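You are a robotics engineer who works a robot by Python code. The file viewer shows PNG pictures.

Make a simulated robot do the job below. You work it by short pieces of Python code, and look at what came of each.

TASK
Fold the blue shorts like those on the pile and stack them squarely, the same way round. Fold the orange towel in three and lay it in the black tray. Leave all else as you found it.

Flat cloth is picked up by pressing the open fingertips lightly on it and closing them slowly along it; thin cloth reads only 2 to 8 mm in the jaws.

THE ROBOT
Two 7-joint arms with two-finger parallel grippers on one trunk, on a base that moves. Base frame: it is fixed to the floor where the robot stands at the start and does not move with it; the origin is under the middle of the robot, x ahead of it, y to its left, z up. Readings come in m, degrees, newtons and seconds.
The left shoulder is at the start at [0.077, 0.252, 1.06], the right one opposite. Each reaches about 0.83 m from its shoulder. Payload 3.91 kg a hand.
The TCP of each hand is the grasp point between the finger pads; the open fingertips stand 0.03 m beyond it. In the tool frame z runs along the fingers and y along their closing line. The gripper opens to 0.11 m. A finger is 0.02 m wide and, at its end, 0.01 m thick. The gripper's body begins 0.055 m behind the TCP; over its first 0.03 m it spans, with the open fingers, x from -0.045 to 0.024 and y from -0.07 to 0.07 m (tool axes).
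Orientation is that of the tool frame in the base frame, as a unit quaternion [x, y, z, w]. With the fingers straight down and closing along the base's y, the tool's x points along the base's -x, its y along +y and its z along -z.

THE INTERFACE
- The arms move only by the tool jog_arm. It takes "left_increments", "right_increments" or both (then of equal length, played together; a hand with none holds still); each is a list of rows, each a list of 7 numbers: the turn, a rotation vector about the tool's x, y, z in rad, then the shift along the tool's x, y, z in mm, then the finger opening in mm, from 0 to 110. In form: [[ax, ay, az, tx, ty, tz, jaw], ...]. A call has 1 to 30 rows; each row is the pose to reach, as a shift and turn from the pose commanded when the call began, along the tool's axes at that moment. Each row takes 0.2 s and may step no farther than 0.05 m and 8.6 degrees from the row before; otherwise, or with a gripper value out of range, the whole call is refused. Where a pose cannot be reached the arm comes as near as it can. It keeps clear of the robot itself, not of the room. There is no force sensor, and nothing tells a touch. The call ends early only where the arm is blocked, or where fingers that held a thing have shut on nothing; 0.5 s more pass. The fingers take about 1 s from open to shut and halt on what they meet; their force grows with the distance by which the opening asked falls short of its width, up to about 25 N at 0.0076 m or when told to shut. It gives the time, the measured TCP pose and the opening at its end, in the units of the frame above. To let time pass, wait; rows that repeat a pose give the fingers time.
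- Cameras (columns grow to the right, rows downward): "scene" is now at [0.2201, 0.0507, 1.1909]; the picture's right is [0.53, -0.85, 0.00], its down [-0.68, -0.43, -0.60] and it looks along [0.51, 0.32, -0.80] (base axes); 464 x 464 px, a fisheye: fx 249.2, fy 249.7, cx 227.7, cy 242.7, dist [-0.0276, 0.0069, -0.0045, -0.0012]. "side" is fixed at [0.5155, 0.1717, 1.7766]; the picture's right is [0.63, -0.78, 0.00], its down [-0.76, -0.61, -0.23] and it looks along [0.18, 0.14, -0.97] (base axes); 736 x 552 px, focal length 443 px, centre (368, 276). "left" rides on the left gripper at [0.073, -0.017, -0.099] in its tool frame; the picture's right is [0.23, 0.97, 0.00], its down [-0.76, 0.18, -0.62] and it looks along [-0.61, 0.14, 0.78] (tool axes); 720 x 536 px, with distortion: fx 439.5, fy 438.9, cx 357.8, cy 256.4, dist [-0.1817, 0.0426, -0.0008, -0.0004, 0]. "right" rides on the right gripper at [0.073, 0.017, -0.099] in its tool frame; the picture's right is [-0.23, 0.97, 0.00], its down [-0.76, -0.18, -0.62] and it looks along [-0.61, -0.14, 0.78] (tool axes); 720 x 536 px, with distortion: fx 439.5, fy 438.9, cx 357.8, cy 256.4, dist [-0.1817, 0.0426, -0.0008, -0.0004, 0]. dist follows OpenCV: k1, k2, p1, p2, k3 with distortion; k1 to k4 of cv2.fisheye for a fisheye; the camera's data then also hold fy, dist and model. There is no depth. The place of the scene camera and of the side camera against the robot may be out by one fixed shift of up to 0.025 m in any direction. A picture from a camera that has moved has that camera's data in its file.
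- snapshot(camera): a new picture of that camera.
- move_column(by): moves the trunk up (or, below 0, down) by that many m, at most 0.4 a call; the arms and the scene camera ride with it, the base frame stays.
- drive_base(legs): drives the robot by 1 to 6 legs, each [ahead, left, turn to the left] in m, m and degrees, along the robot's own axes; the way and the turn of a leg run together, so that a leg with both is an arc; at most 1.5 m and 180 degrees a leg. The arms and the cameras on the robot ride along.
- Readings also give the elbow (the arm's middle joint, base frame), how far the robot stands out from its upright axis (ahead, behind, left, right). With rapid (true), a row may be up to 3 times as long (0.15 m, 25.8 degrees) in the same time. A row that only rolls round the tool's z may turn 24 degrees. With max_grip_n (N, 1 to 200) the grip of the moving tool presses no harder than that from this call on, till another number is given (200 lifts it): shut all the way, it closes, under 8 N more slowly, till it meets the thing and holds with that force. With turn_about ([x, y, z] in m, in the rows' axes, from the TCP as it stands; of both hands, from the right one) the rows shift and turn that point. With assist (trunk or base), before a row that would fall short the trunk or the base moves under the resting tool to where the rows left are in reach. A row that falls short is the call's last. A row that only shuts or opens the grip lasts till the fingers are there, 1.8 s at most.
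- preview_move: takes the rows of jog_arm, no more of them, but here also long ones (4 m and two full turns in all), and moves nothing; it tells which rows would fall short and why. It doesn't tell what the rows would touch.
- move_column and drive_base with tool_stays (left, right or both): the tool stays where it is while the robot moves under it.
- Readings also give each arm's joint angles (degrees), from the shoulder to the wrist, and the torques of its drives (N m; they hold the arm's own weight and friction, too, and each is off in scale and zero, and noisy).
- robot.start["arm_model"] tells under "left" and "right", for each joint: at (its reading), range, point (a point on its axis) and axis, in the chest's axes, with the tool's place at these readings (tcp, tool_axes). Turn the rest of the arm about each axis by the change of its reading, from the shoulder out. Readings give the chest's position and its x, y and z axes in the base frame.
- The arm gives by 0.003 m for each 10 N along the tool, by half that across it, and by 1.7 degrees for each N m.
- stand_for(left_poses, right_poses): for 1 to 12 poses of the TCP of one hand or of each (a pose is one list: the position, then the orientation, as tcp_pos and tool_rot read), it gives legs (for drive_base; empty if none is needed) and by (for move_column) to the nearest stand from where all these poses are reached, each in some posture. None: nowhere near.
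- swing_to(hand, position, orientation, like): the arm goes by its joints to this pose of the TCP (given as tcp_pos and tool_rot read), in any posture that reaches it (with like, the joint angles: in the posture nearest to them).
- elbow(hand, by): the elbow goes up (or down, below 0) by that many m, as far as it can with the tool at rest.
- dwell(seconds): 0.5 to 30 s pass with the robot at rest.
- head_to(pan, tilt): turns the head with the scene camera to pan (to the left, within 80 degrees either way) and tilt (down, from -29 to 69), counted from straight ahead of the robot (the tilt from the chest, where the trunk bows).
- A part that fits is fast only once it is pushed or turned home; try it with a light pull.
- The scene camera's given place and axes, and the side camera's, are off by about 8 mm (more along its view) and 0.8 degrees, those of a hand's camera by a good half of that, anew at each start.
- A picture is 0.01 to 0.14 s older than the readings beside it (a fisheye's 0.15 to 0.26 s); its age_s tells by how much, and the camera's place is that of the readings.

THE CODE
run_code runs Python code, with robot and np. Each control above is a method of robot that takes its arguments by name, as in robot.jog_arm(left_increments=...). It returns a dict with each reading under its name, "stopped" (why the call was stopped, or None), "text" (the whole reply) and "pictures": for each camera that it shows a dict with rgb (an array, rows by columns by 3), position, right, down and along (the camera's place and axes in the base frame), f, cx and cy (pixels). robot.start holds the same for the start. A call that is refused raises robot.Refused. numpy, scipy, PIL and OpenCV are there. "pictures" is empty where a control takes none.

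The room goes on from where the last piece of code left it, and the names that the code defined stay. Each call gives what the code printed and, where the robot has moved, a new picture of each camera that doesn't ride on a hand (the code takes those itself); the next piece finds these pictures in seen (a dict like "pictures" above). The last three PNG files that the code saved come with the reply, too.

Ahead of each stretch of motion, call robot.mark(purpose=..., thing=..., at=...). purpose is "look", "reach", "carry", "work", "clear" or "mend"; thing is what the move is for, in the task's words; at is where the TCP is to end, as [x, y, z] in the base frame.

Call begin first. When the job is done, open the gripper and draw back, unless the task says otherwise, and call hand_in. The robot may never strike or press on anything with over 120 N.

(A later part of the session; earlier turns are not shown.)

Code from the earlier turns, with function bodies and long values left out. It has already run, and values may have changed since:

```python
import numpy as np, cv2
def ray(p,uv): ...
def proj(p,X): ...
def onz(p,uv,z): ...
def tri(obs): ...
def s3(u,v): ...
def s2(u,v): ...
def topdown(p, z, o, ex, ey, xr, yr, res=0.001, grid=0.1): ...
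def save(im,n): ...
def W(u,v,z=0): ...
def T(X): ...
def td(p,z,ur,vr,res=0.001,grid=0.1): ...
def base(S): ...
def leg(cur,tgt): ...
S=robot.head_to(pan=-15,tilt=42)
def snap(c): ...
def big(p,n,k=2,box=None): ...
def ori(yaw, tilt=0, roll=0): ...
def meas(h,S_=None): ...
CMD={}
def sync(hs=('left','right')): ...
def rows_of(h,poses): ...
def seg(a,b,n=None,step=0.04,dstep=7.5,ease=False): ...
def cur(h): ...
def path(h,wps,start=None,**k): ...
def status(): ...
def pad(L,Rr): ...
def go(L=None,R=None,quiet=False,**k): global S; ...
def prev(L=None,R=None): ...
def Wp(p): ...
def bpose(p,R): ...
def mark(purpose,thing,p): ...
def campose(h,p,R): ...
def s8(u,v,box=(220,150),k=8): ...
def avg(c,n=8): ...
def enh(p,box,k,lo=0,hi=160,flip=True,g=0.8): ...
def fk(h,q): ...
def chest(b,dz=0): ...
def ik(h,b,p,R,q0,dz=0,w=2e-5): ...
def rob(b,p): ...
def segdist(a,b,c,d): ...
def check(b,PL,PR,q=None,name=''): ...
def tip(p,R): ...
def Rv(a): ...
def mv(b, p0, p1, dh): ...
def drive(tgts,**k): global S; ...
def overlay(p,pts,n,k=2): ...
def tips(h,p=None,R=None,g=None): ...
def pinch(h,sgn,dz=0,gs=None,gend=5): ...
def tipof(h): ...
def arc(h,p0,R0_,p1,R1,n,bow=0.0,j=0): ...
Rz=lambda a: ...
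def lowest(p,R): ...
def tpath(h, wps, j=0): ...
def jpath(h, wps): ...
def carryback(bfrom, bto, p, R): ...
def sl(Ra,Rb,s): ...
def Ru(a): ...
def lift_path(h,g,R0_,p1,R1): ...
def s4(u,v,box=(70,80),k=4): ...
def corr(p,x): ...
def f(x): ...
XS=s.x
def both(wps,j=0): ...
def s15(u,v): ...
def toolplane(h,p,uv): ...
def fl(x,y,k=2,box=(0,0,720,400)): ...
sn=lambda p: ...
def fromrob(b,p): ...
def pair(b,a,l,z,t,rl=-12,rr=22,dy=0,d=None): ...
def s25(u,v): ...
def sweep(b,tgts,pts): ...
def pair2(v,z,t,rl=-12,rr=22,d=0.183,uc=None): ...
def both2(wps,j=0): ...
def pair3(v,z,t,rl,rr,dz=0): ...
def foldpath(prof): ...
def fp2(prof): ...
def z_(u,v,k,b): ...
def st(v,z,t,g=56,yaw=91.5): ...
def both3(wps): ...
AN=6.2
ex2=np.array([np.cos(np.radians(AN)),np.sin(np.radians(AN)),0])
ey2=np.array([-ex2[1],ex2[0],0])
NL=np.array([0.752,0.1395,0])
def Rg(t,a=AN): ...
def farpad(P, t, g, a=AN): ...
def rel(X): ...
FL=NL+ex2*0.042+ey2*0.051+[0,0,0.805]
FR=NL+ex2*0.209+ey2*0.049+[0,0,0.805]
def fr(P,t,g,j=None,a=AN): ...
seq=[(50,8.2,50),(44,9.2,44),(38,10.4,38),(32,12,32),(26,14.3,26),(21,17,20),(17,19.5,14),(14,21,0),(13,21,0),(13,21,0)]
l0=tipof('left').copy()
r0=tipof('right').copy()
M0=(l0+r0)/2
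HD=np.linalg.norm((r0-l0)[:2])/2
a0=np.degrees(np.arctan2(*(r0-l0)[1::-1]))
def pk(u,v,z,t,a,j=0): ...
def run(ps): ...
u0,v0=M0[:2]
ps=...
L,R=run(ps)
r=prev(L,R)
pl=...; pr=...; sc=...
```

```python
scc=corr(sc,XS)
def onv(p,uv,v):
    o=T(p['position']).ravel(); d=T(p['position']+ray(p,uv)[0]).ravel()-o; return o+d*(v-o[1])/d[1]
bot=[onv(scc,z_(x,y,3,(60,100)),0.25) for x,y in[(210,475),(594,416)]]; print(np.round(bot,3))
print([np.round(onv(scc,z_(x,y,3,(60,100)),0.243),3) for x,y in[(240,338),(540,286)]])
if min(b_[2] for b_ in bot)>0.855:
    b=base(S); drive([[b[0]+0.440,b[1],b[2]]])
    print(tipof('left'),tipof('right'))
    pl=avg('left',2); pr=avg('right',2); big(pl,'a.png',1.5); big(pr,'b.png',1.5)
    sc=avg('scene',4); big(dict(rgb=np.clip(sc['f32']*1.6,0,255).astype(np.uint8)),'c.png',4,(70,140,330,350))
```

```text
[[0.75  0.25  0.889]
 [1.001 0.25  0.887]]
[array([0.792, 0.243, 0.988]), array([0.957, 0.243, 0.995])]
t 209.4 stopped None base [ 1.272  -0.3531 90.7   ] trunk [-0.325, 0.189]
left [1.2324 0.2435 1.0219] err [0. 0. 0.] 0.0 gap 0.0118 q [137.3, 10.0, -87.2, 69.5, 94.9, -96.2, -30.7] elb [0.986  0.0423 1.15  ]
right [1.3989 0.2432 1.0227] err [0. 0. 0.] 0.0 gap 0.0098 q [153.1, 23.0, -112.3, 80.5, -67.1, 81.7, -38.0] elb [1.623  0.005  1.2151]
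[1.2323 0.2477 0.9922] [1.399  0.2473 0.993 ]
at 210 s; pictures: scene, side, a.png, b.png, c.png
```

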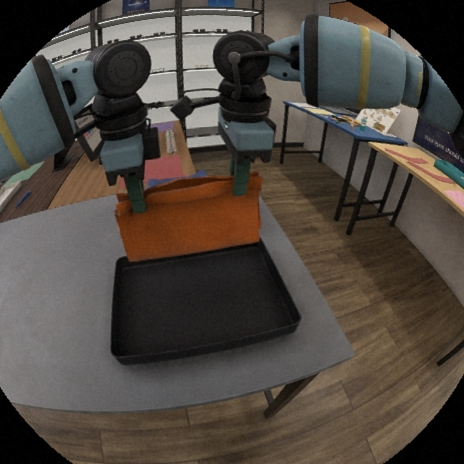

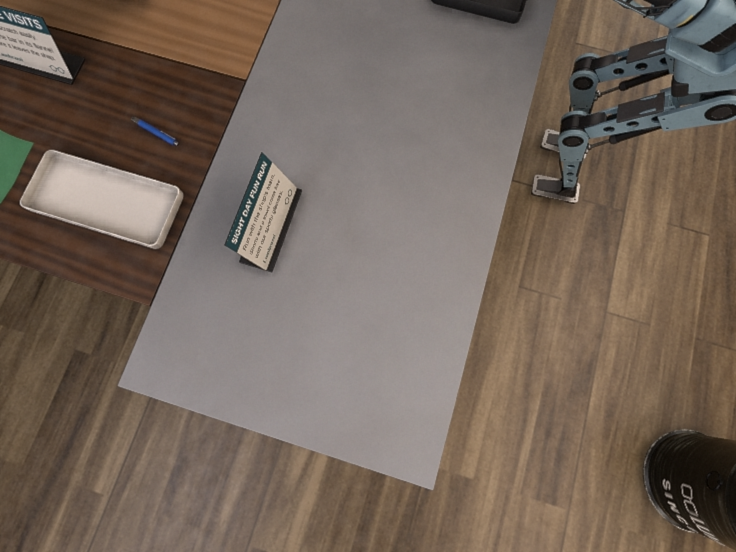

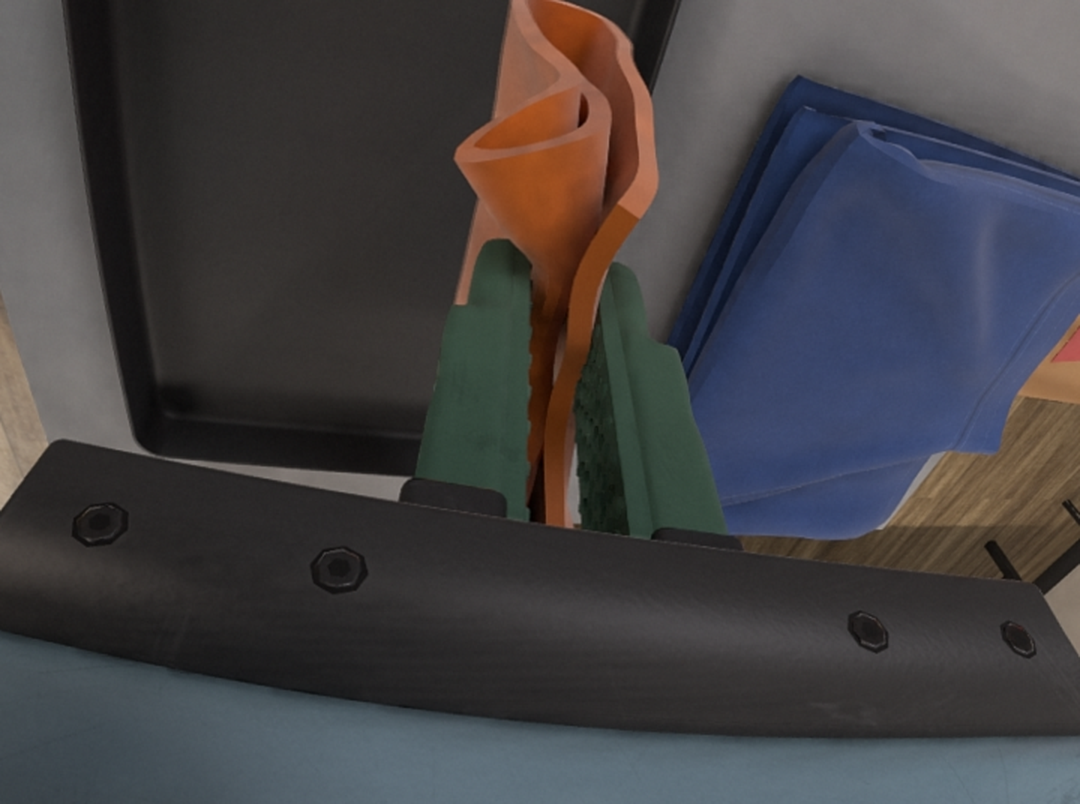

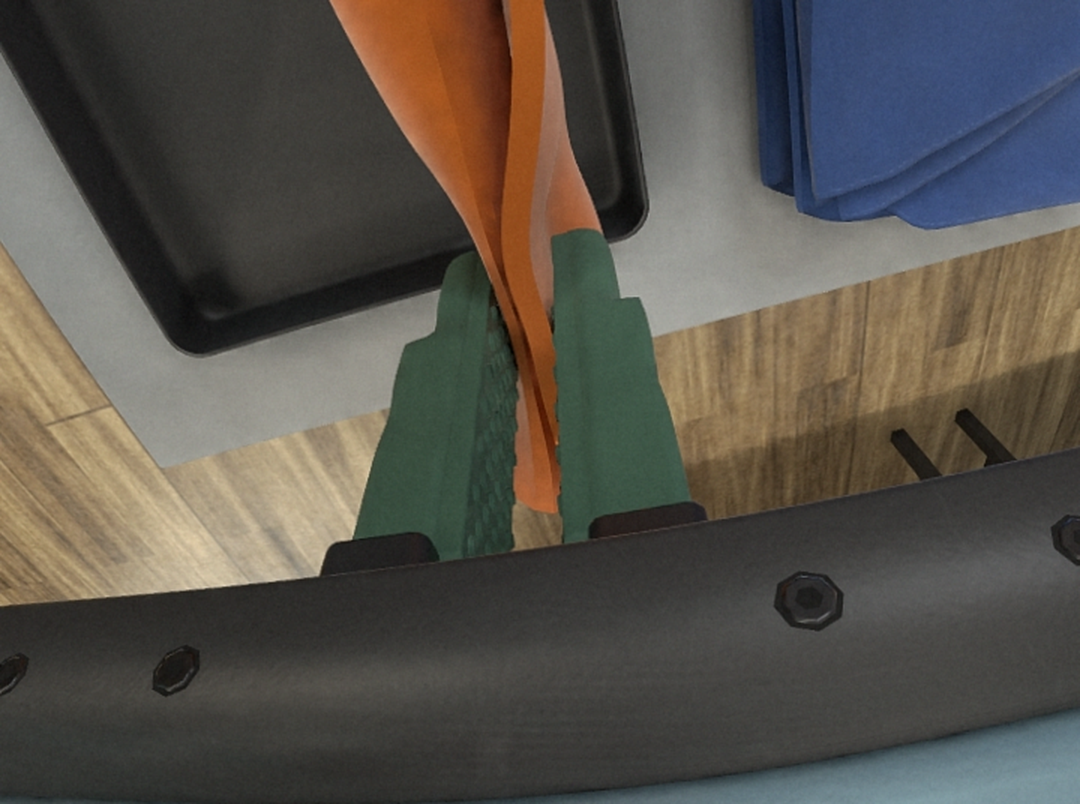

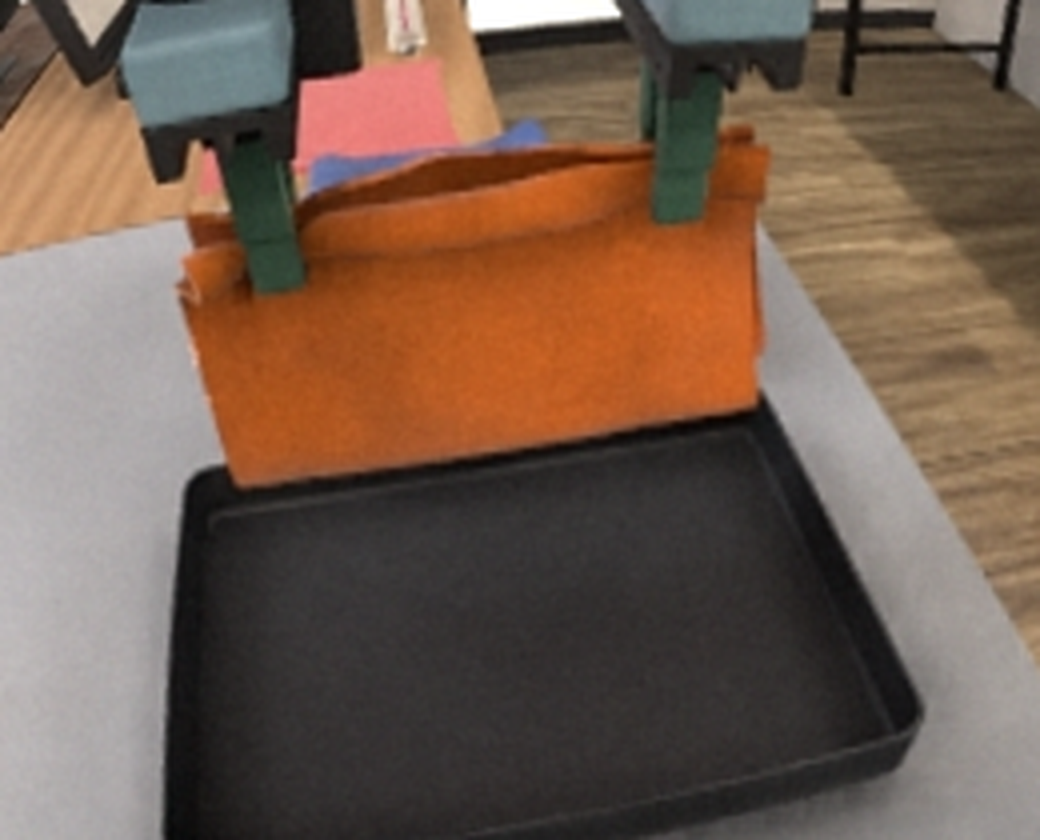

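```python
scc=corr(sc,XS)
print('R cam rim',[np.round(T(onz(pr,s15(*a),0.841)).ravel(),3) for a in[(2,60),(160,325),(220,352),(440,292),(620,240),(648,200),(612,2)]])
print('L cam rim',[np.round(T(onz(pl,s15(*a),0.841)).ravel(),3) for a in[(65,2),(95,230),(133,435),(165,455),(410,476),(680,2)]])
save(td(dict(scc,rgb=np.clip(sc['f32']*1.8,0,255).astype(np.uint8)),0.841,(1.1,1.55),(0.03,0.36),0.0005,0.05),'a.png')
print([np.round(onv(scc,z_(x,y,4,(70,140)),0.255),3) for x,y in[(236,487),(756,407)]])
```

```text
R cam rim [array([1.313, 0.067, 0.841]), array([1.446, 0.067, 0.841]), array([1.47 , 0.088, 0.841]), array([1.472, 0.204, 0.841]), array([1.471, 0.294, 0.841]), array([1.454, 0.31 , 0.841]), array([1.365, 0.309, 0.841])]
L cam rim [array([1.216, 0.082, 0.841]), array([1.313, 0.082, 0.841]), array([1.442, 0.081, 0.841]), array([1.456, 0.098, 0.841]), array([1.459, 0.242, 0.841]), array([1.177, 0.316, 0.841])]
[array([1.188, 0.255, 0.875]), array([1.451, 0.255, 0.873])]
at 210 s; pictures: a.png
```

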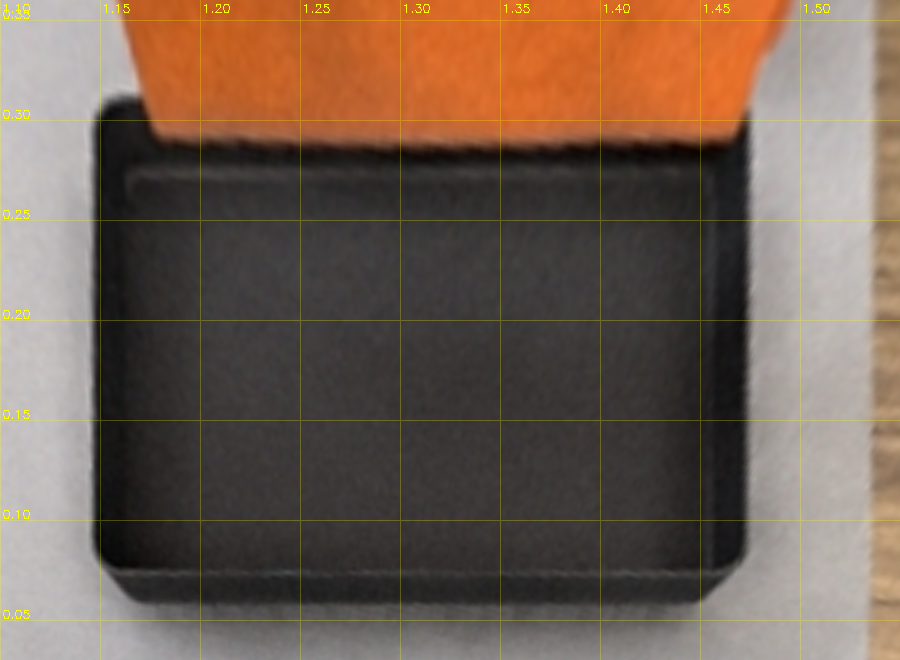

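```python
UT=1.3065
mark('carry','orange towel',pk(UT,0.156,0.816,37,0)[1][0])
ps=[pk(u,v,z,t,0) for u,v,z,t in [(1.313,0.251,0.980,8),(1.309,0.256,0.955,9),(UT,0.260,0.932,10),(UT,0.257,0.916,12),(UT,0.243,0.906,16),(UT,0.223,0.894,20),(UT,0.202,0.877,24),(UT,0.183,0.857,28),(UT,0.169,0.838,32),(UT,0.160,0.824,35),(UT,0.156,0.816,37)]]
L,R=run(ps); r=prev(L,R); print(lowest(L[-1][0],L[-1][1]))
q=check(base(S),L[-1][:2],R[-1][:2])
if 'every row' in r['text'] and go(L,R):
    pl=snap('left'); pr=snap('right'); big(pl,'a.png',1.5); big(pr,'b.png',1.5)
    sc=avg('scene',4); big(dict(rgb=np.clip(sc['f32']*1.6,0,255).astype(np.uint8)),'c.png',4,(80,190,330,380))
```

```text
every row is in reach
[[1.268  0.0553 0.8466]
 [1.199  0.0553 0.8466]]
 left err 0.000 [118.  22. -99. 120.  45. -89.  11.] sw 0.373 wrist [0.38 0.04 0.99] elb [0.4  0.35 1.03]
 right err 0.000 [ 132.   34. -114.  129. -133.   77.   15.] sw 0.332 wrist [ 0.38 -0.12  0.99] elb [ 0.37 -0.41  1.1 ]
   arms apart 0.167
t 212.5 stopped None base [ 1.2721 -0.3532 90.7   ] trunk [-0.325, 0.189]
left [1.2233 0.1381 0.84  ] err [0.3 0.1 0. ] 0.3 gap 0.0118 q [125.0, 20.5, -105.7, 120.0, 48.3, -84.1, 15.7] elb [0.9249 0.0433 1.0691]
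right [1.3898 0.1376 0.8402] err [-0.2 -0.3  0.2] 0.2 gap 0.0098 q [142.5, 28.4, -125.6, 128.6, -131.2, 68.7, 23.5] elb [1.6555 0.019  1.1501]
at 212 s; pictures: scene, side, a.png, b.png, c.png
```

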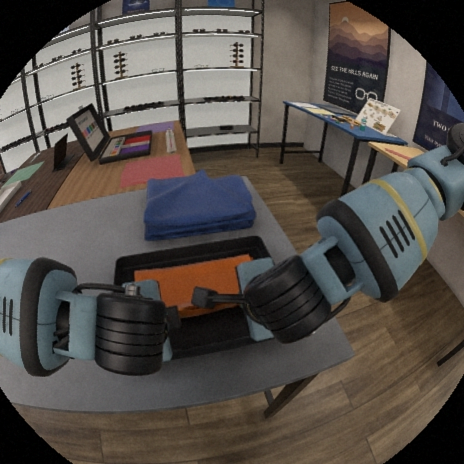

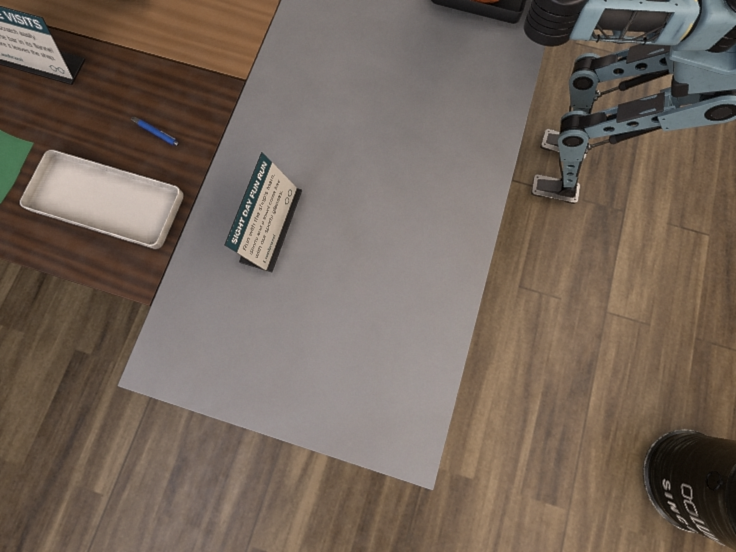

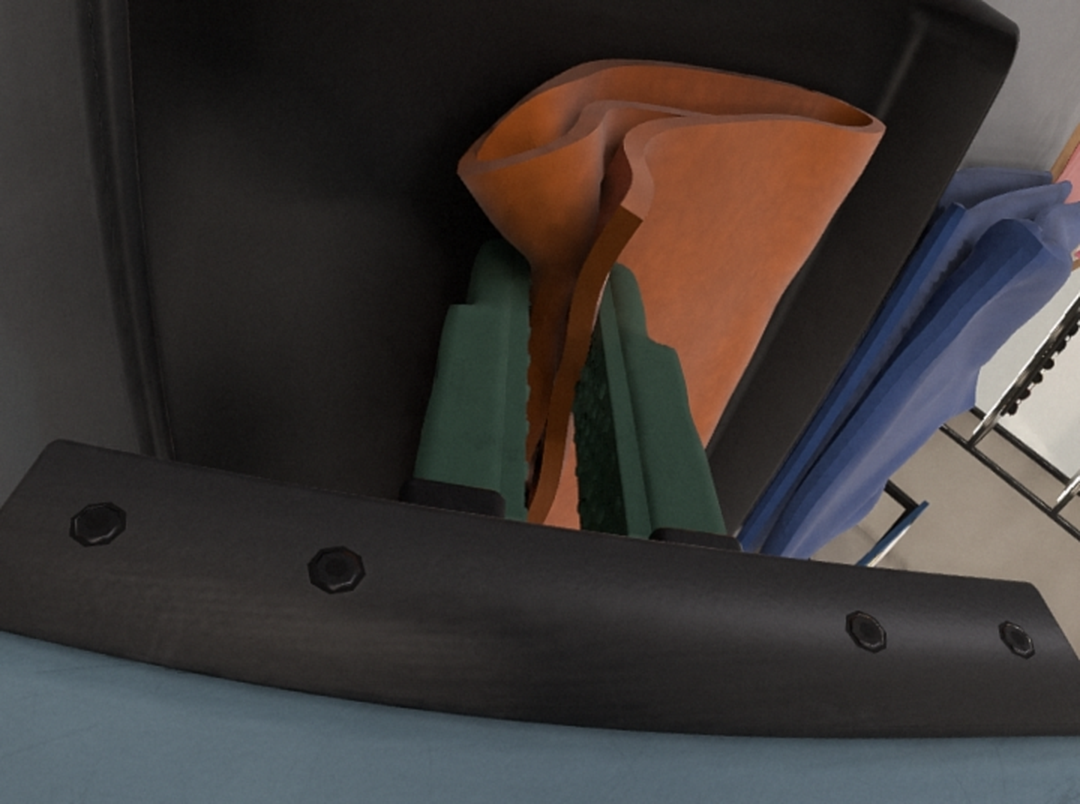

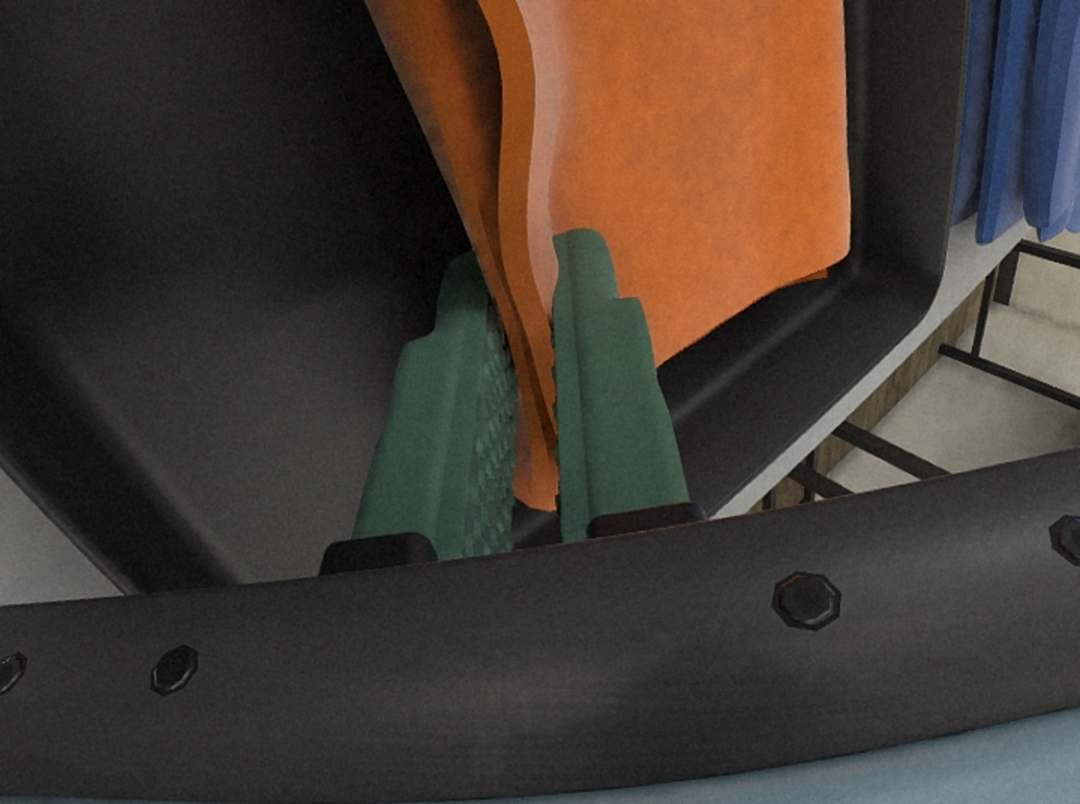

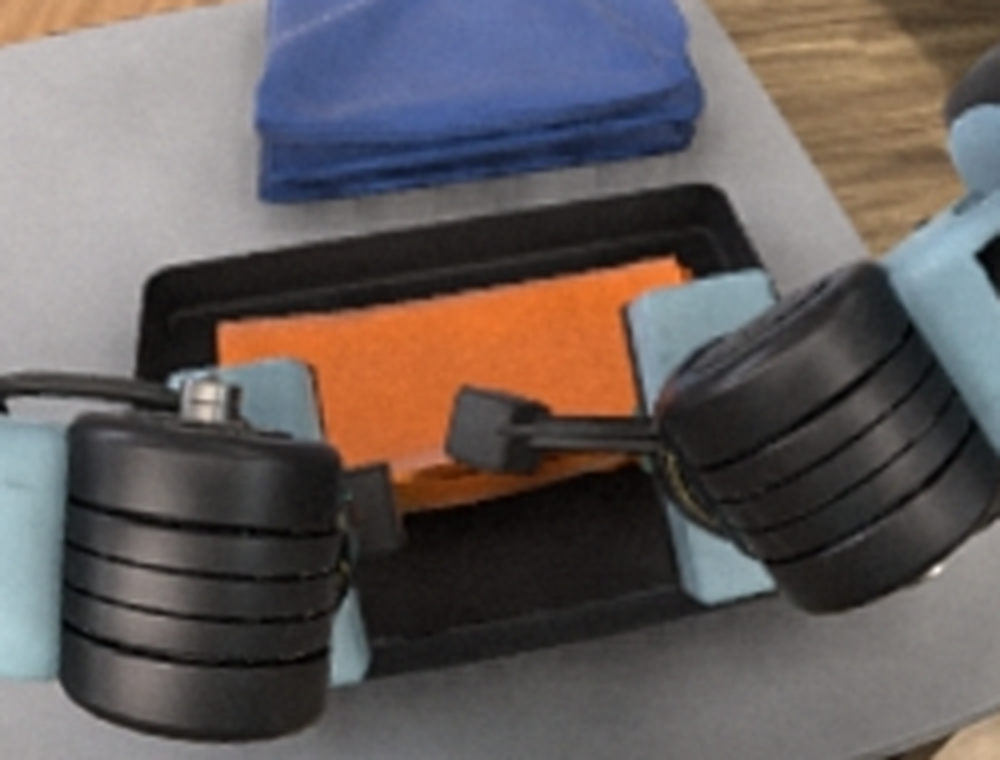

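```python
def rl(dv,dz,t,g):
    R_=Rg(t,0); c=np.array([UT,0.156+dv,0.816+dz])+R_[:,1]*(g-11)/2000*0.85
    return pk(c[0],c[1],c[2],t,0,float(g))
ps=[rl(0,-0.001,37,18),rl(-0.002,-0.002,37,27),rl(-0.007,-0.002,37,34),rl(-0.018,0.005,37,38),rl(-0.032,0.018,36,38),rl(-0.046,0.036,34,38),rl(-0.056,0.060,30,38),rl(-0.060,0.088,25,38)]
L,R=run(ps)
rim=np.array([UT-HD,0.080,0.841])
for p,R_,g in L:
    x=R_.T@(rim-p); print(np.round(x[1:],3),'finger back',-(g/2000+0.018),np.round(lowest(p,R_)[0],3))
mark('clear','orange towel',R[-1][0])
r=prev(L,R)
```

```text
[-0.048 -0.037] finger back -0.026999999999999996 [1.268 0.058 0.847]
[-0.05  -0.036] finger back -0.0315 [1.268 0.059 0.849]
[-0.049 -0.033] finger back -0.035 [1.268 0.056 0.85 ]
[-0.046 -0.021] finger back -0.037 [1.268 0.046 0.858]
[-0.043 -0.002] finger back -0.037 [1.268 0.033 0.873]
[-0.042  0.022] finger back -0.037 [1.268 0.021 0.894]
[-0.046  0.05 ] finger back -0.037 [1.268 0.014 0.924]
[-0.053  0.08 ] finger back -0.037 [1.268 0.014 0.96 ]
every row is in reach
at 212 s; pictures: scene, side
```

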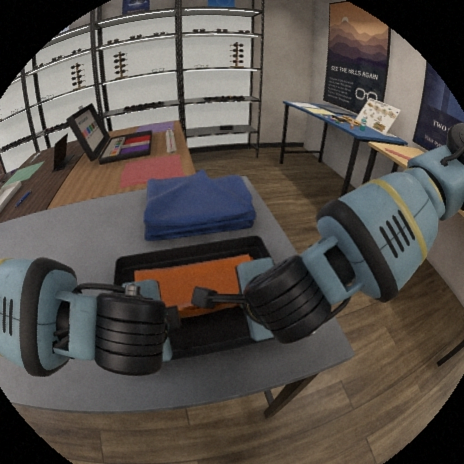

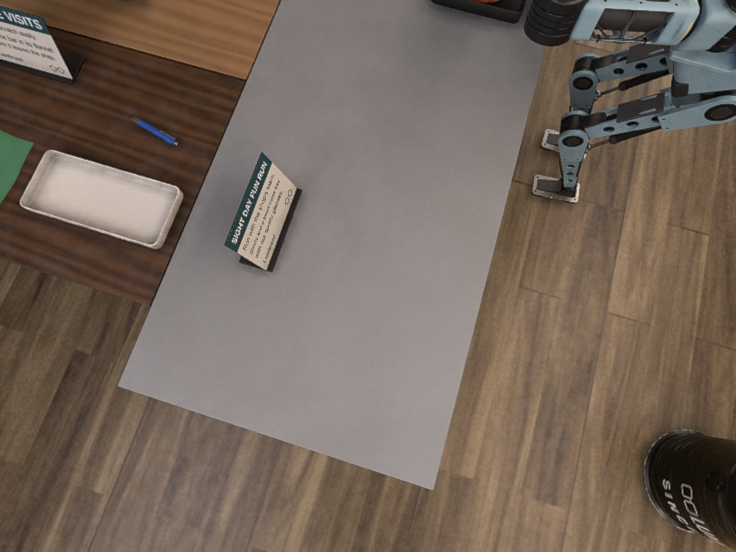

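```python
ps=[rl(0,-0.001,37,18),rl(-0.002,-0.002,37,27),rl(-0.006,-0.001,37,33),rl(-0.015,0.007,37,35),rl(-0.028,0.021,36,35),rl(-0.041,0.039,34,35),rl(-0.050,0.062,30,35)]
L,R=run(ps); mark('clear','orange towel',R[-1][0])
if go(L,R):
    pl=snap('left'); pr=snap('right'); big(pl,'a.png',1.5); big(pr,'b.png',1.5)
    sc=avg('scene',4); big(dict(rgb=np.clip(sc['f32']*1.6,0,255).astype(np.uint8)),'c.png',4,(80,190,330,380))
```

```text
t 214.3 stopped None base [ 1.2721 -0.3532 90.7   ] trunk [-0.325, 0.189]
left [1.2231 0.0988 0.9095] err [ 0.1 -1.   0.4] 0.2 gap 0.0358 q [131.3, 21.8, -96.3, 125.1, 65.7, -89.8, 14.1] elb [0.9181 0.0373 1.1091]
right [1.3901 0.0989 0.9091] err [ 0.1 -0.9  0. ] 0.2 gap 0.0358 q [150.0, 32.9, -116.1, 133.7, -111.0, 72.3, 14.9] elb [ 1.6763 -0.0068  1.1869]
at 214 s; pictures: scene, side, a.png, b.png, c.png
```

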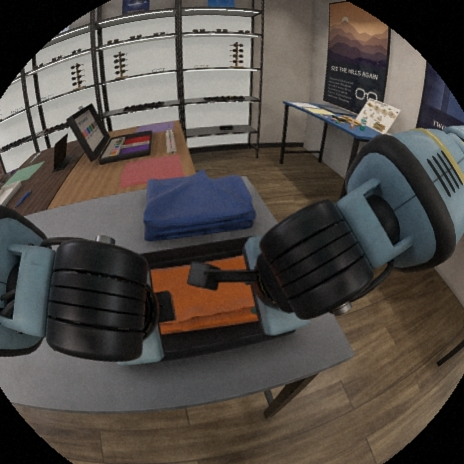

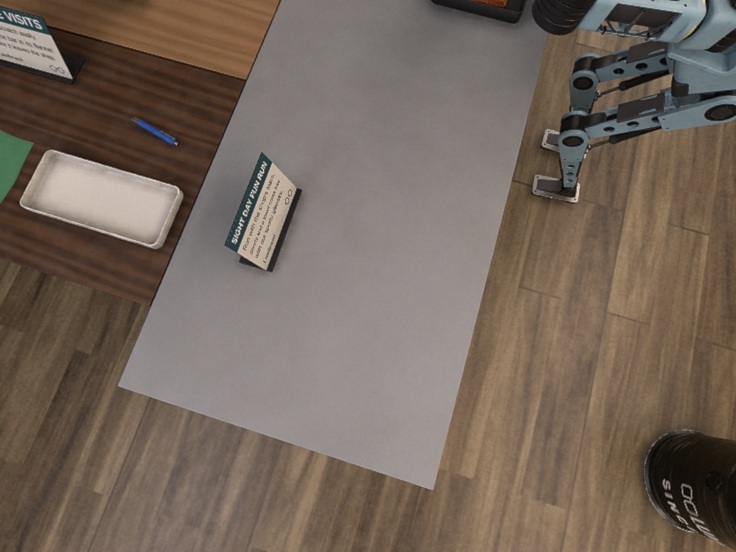

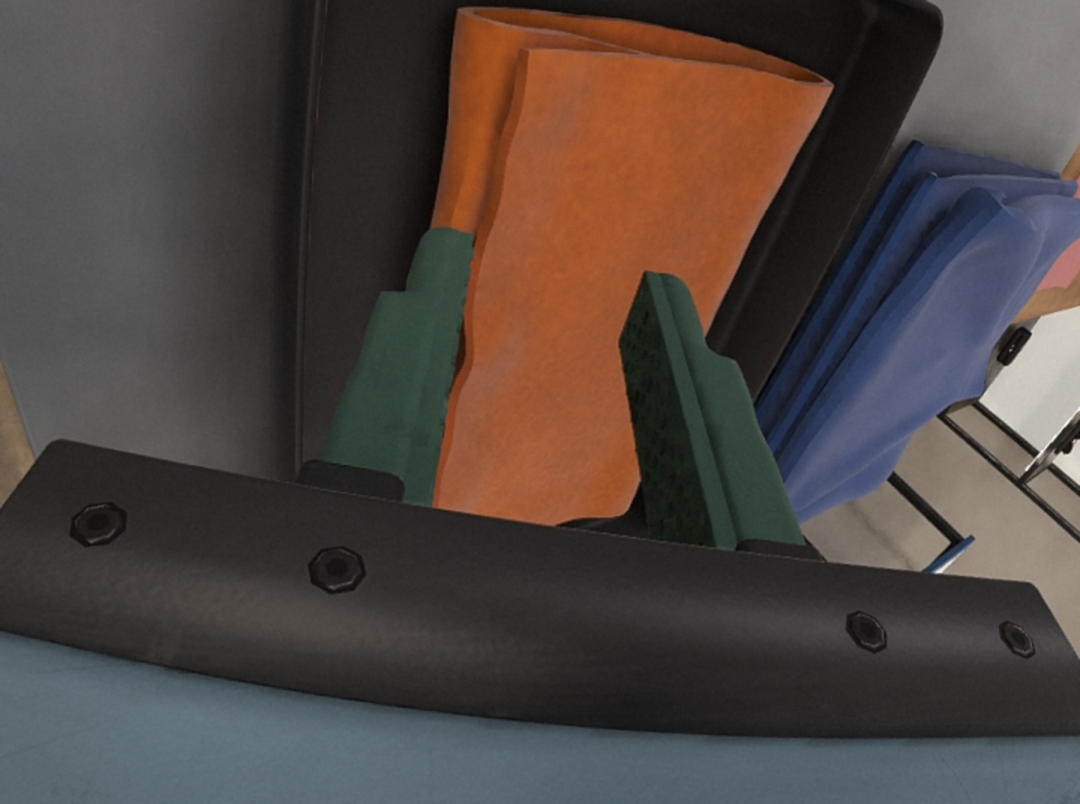

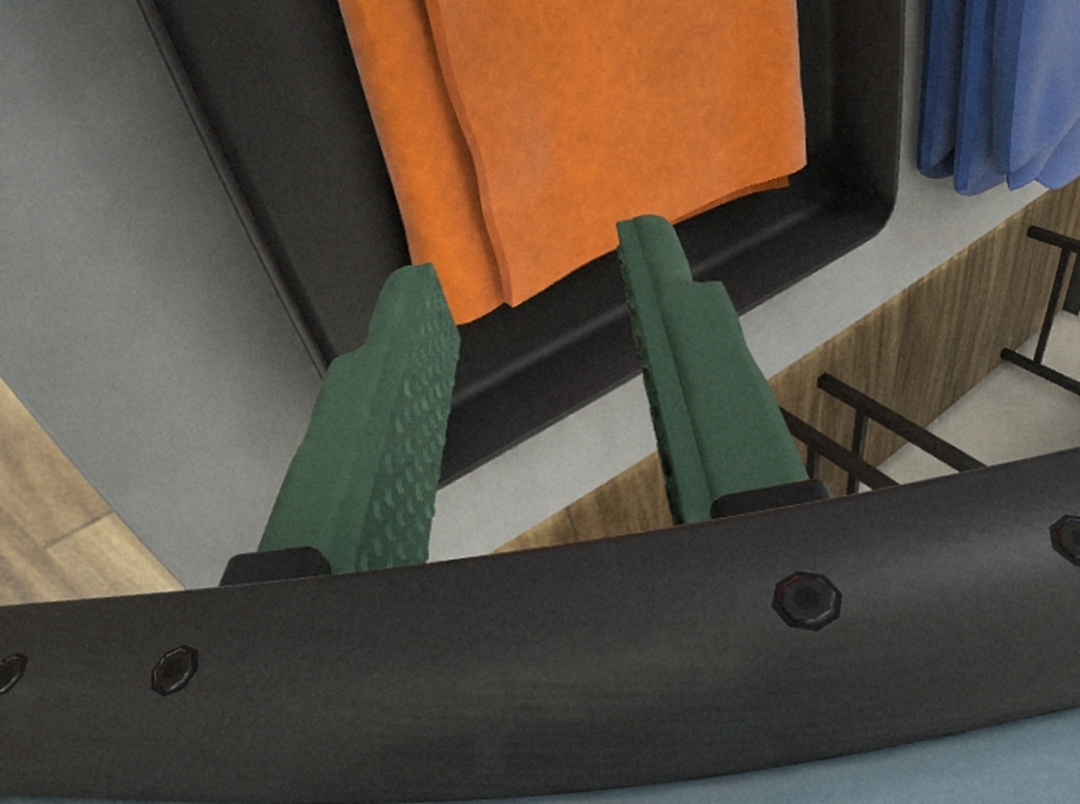

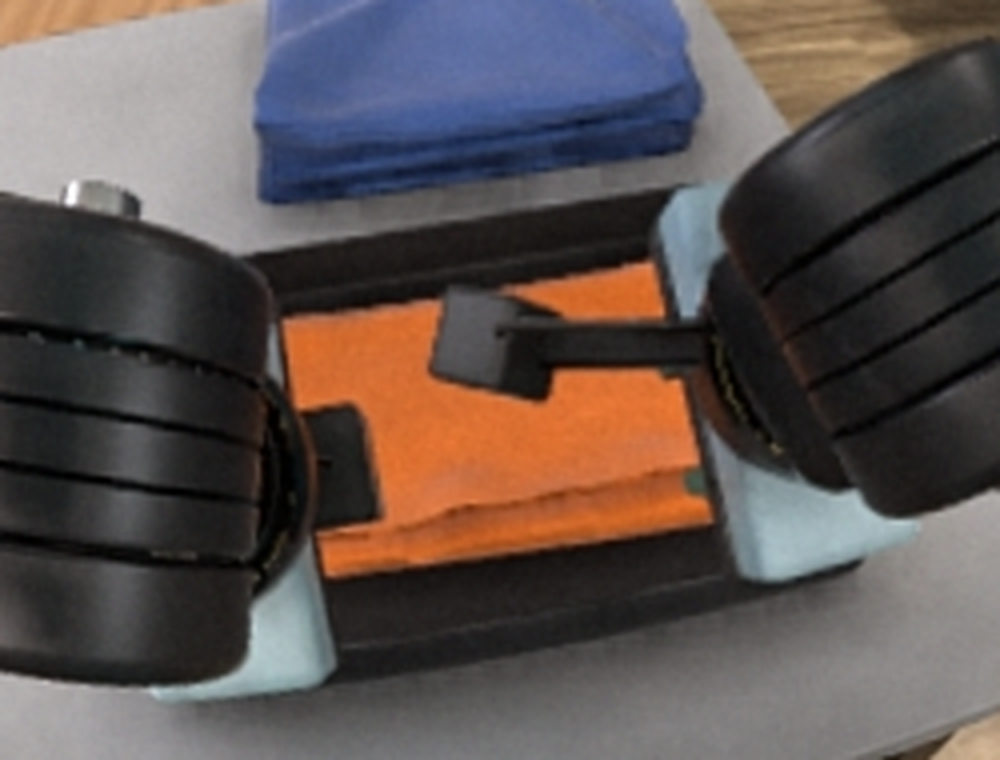

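```python
Rf=Rz(0)@Ru(14)@ori(0,0)
pl_=np.array([1.04,0.09,0.96]); pr_=np.array([1.56,0.09,0.96])
mark('clear','orange towel',tip(pr_,Rf))
L=arc('left',tipof('left'),CMD['left'][1],pl_,Rf,7,[0,0,0.012],45); R=arc('right',tipof('right'),CMD['right'][1],pr_,Rf,7,[0,0,0.012],45)
r=prev(L,R)
if 'every row' in r['text'] and go(L,R):
    sc=avg('scene',6); scc=corr(sc,XS)
    big(dict(rgb=np.clip(sc['f32']*1.6,0,255).astype(np.uint8)),'a.png',5,(100,155,320,375))
    save(td(dict(scc,rgb=np.clip(sc['f32']*1.6,0,255).astype(np.uint8)),0.812,(1.1,1.6),(0.03,0.75),0.0007,0.05),'b.png')
    pl=avg('left',3); big(pl,'c.png',1.5)
```

```text
every row is in reach
t 216.1 stopped None base [ 1.2721 -0.3532 90.7   ] trunk [-0.325, 0.189]
left [1.0402 0.0821 0.9898] err [ 0.2 -0.7  0.7] 0.3 gap 0.0448 q [138.0, 55.8, -85.5, 128.2, 94.4, -93.6, -18.0] elb [ 0.757  -0.0766  1.1219]
right [1.5604 0.0818 0.9902] err [ 0.4 -1.   1.1] 0.2 gap 0.0448 q [149.4, 67.4, -98.3, 128.6, -83.7, 90.0, -29.0] elb [ 1.8158 -0.1317  1.1289]
at 216 s; pictures: scene, side, a.png, b.png, c.png
```

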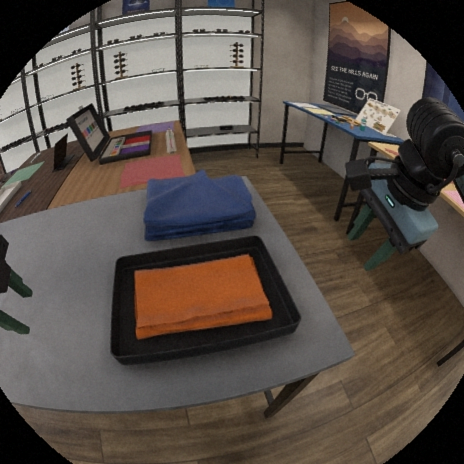

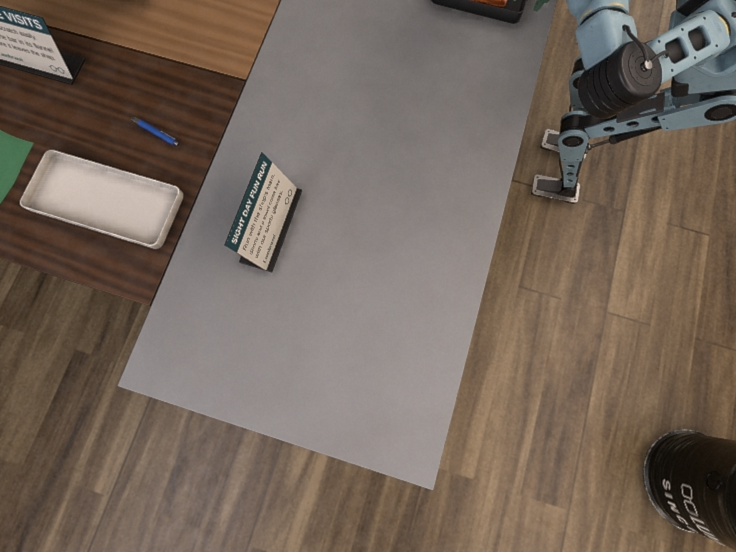

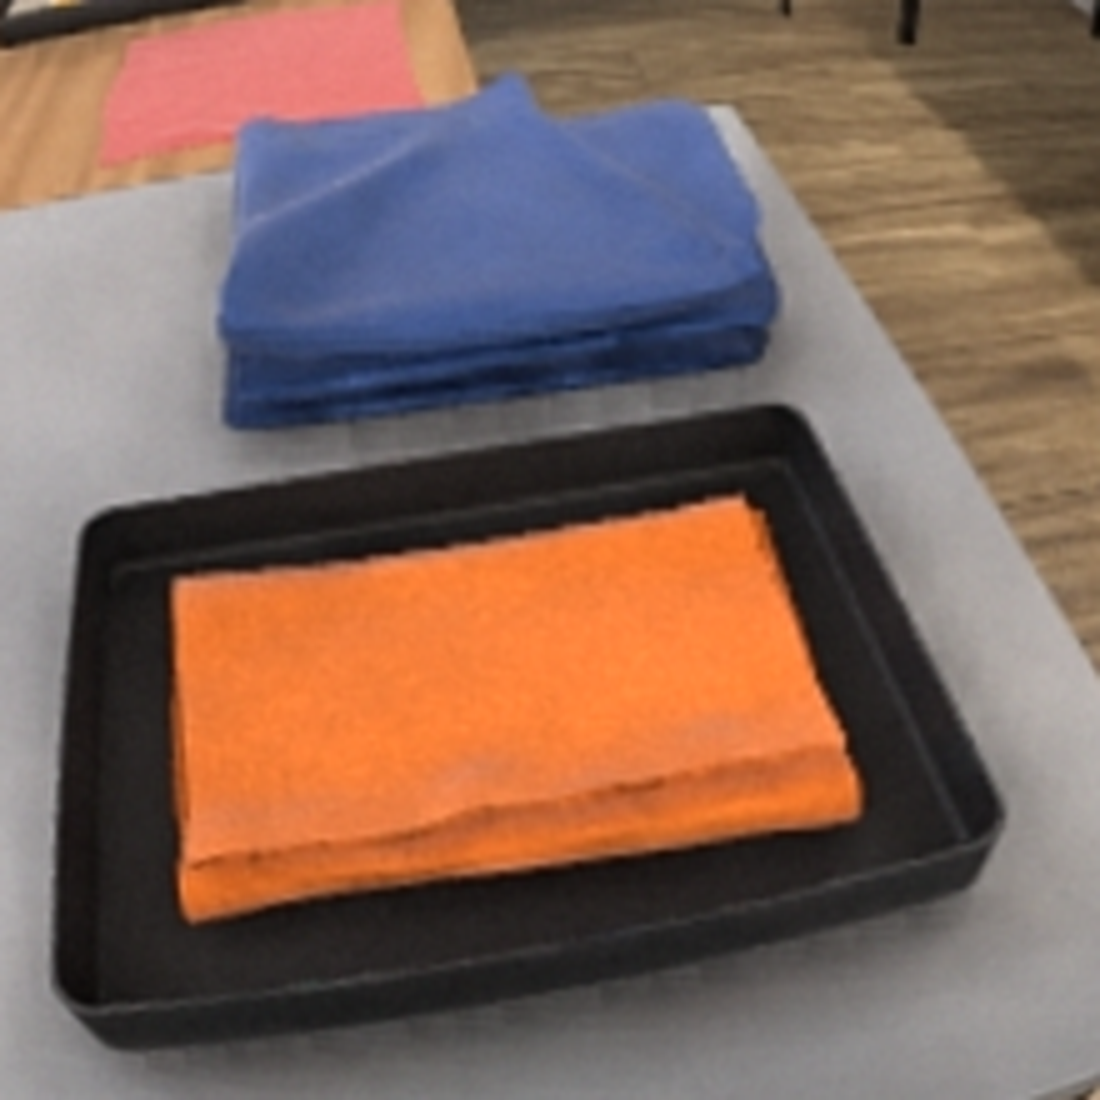

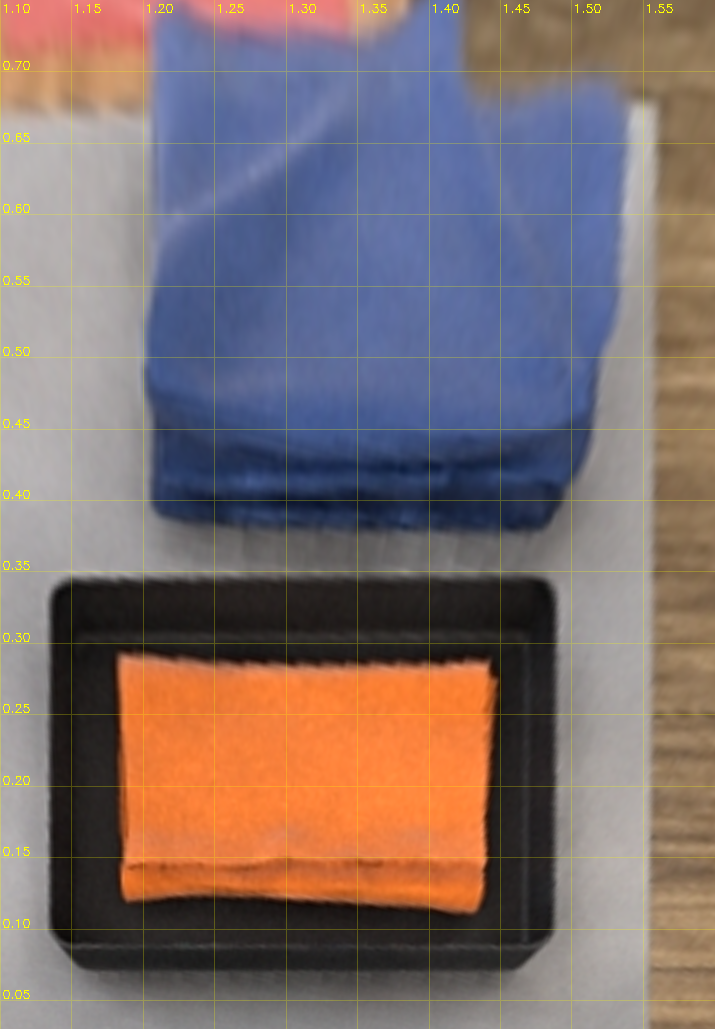

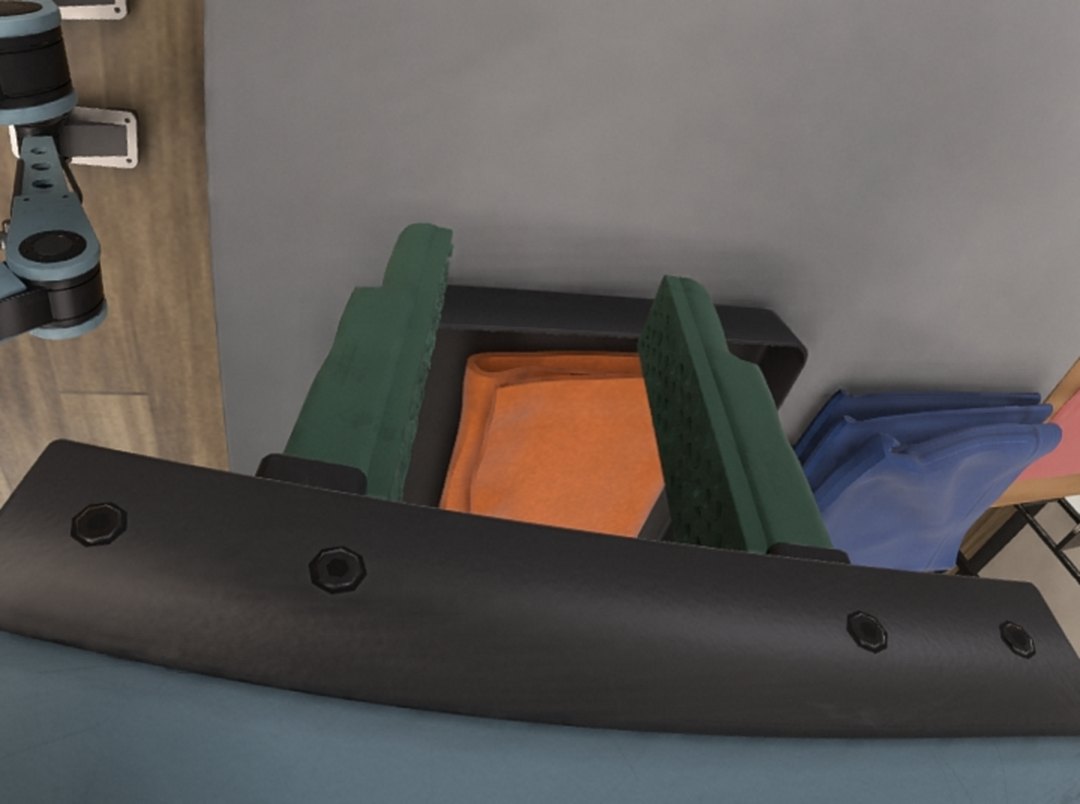

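Request:
hand_in()

```text
Handed in.
```

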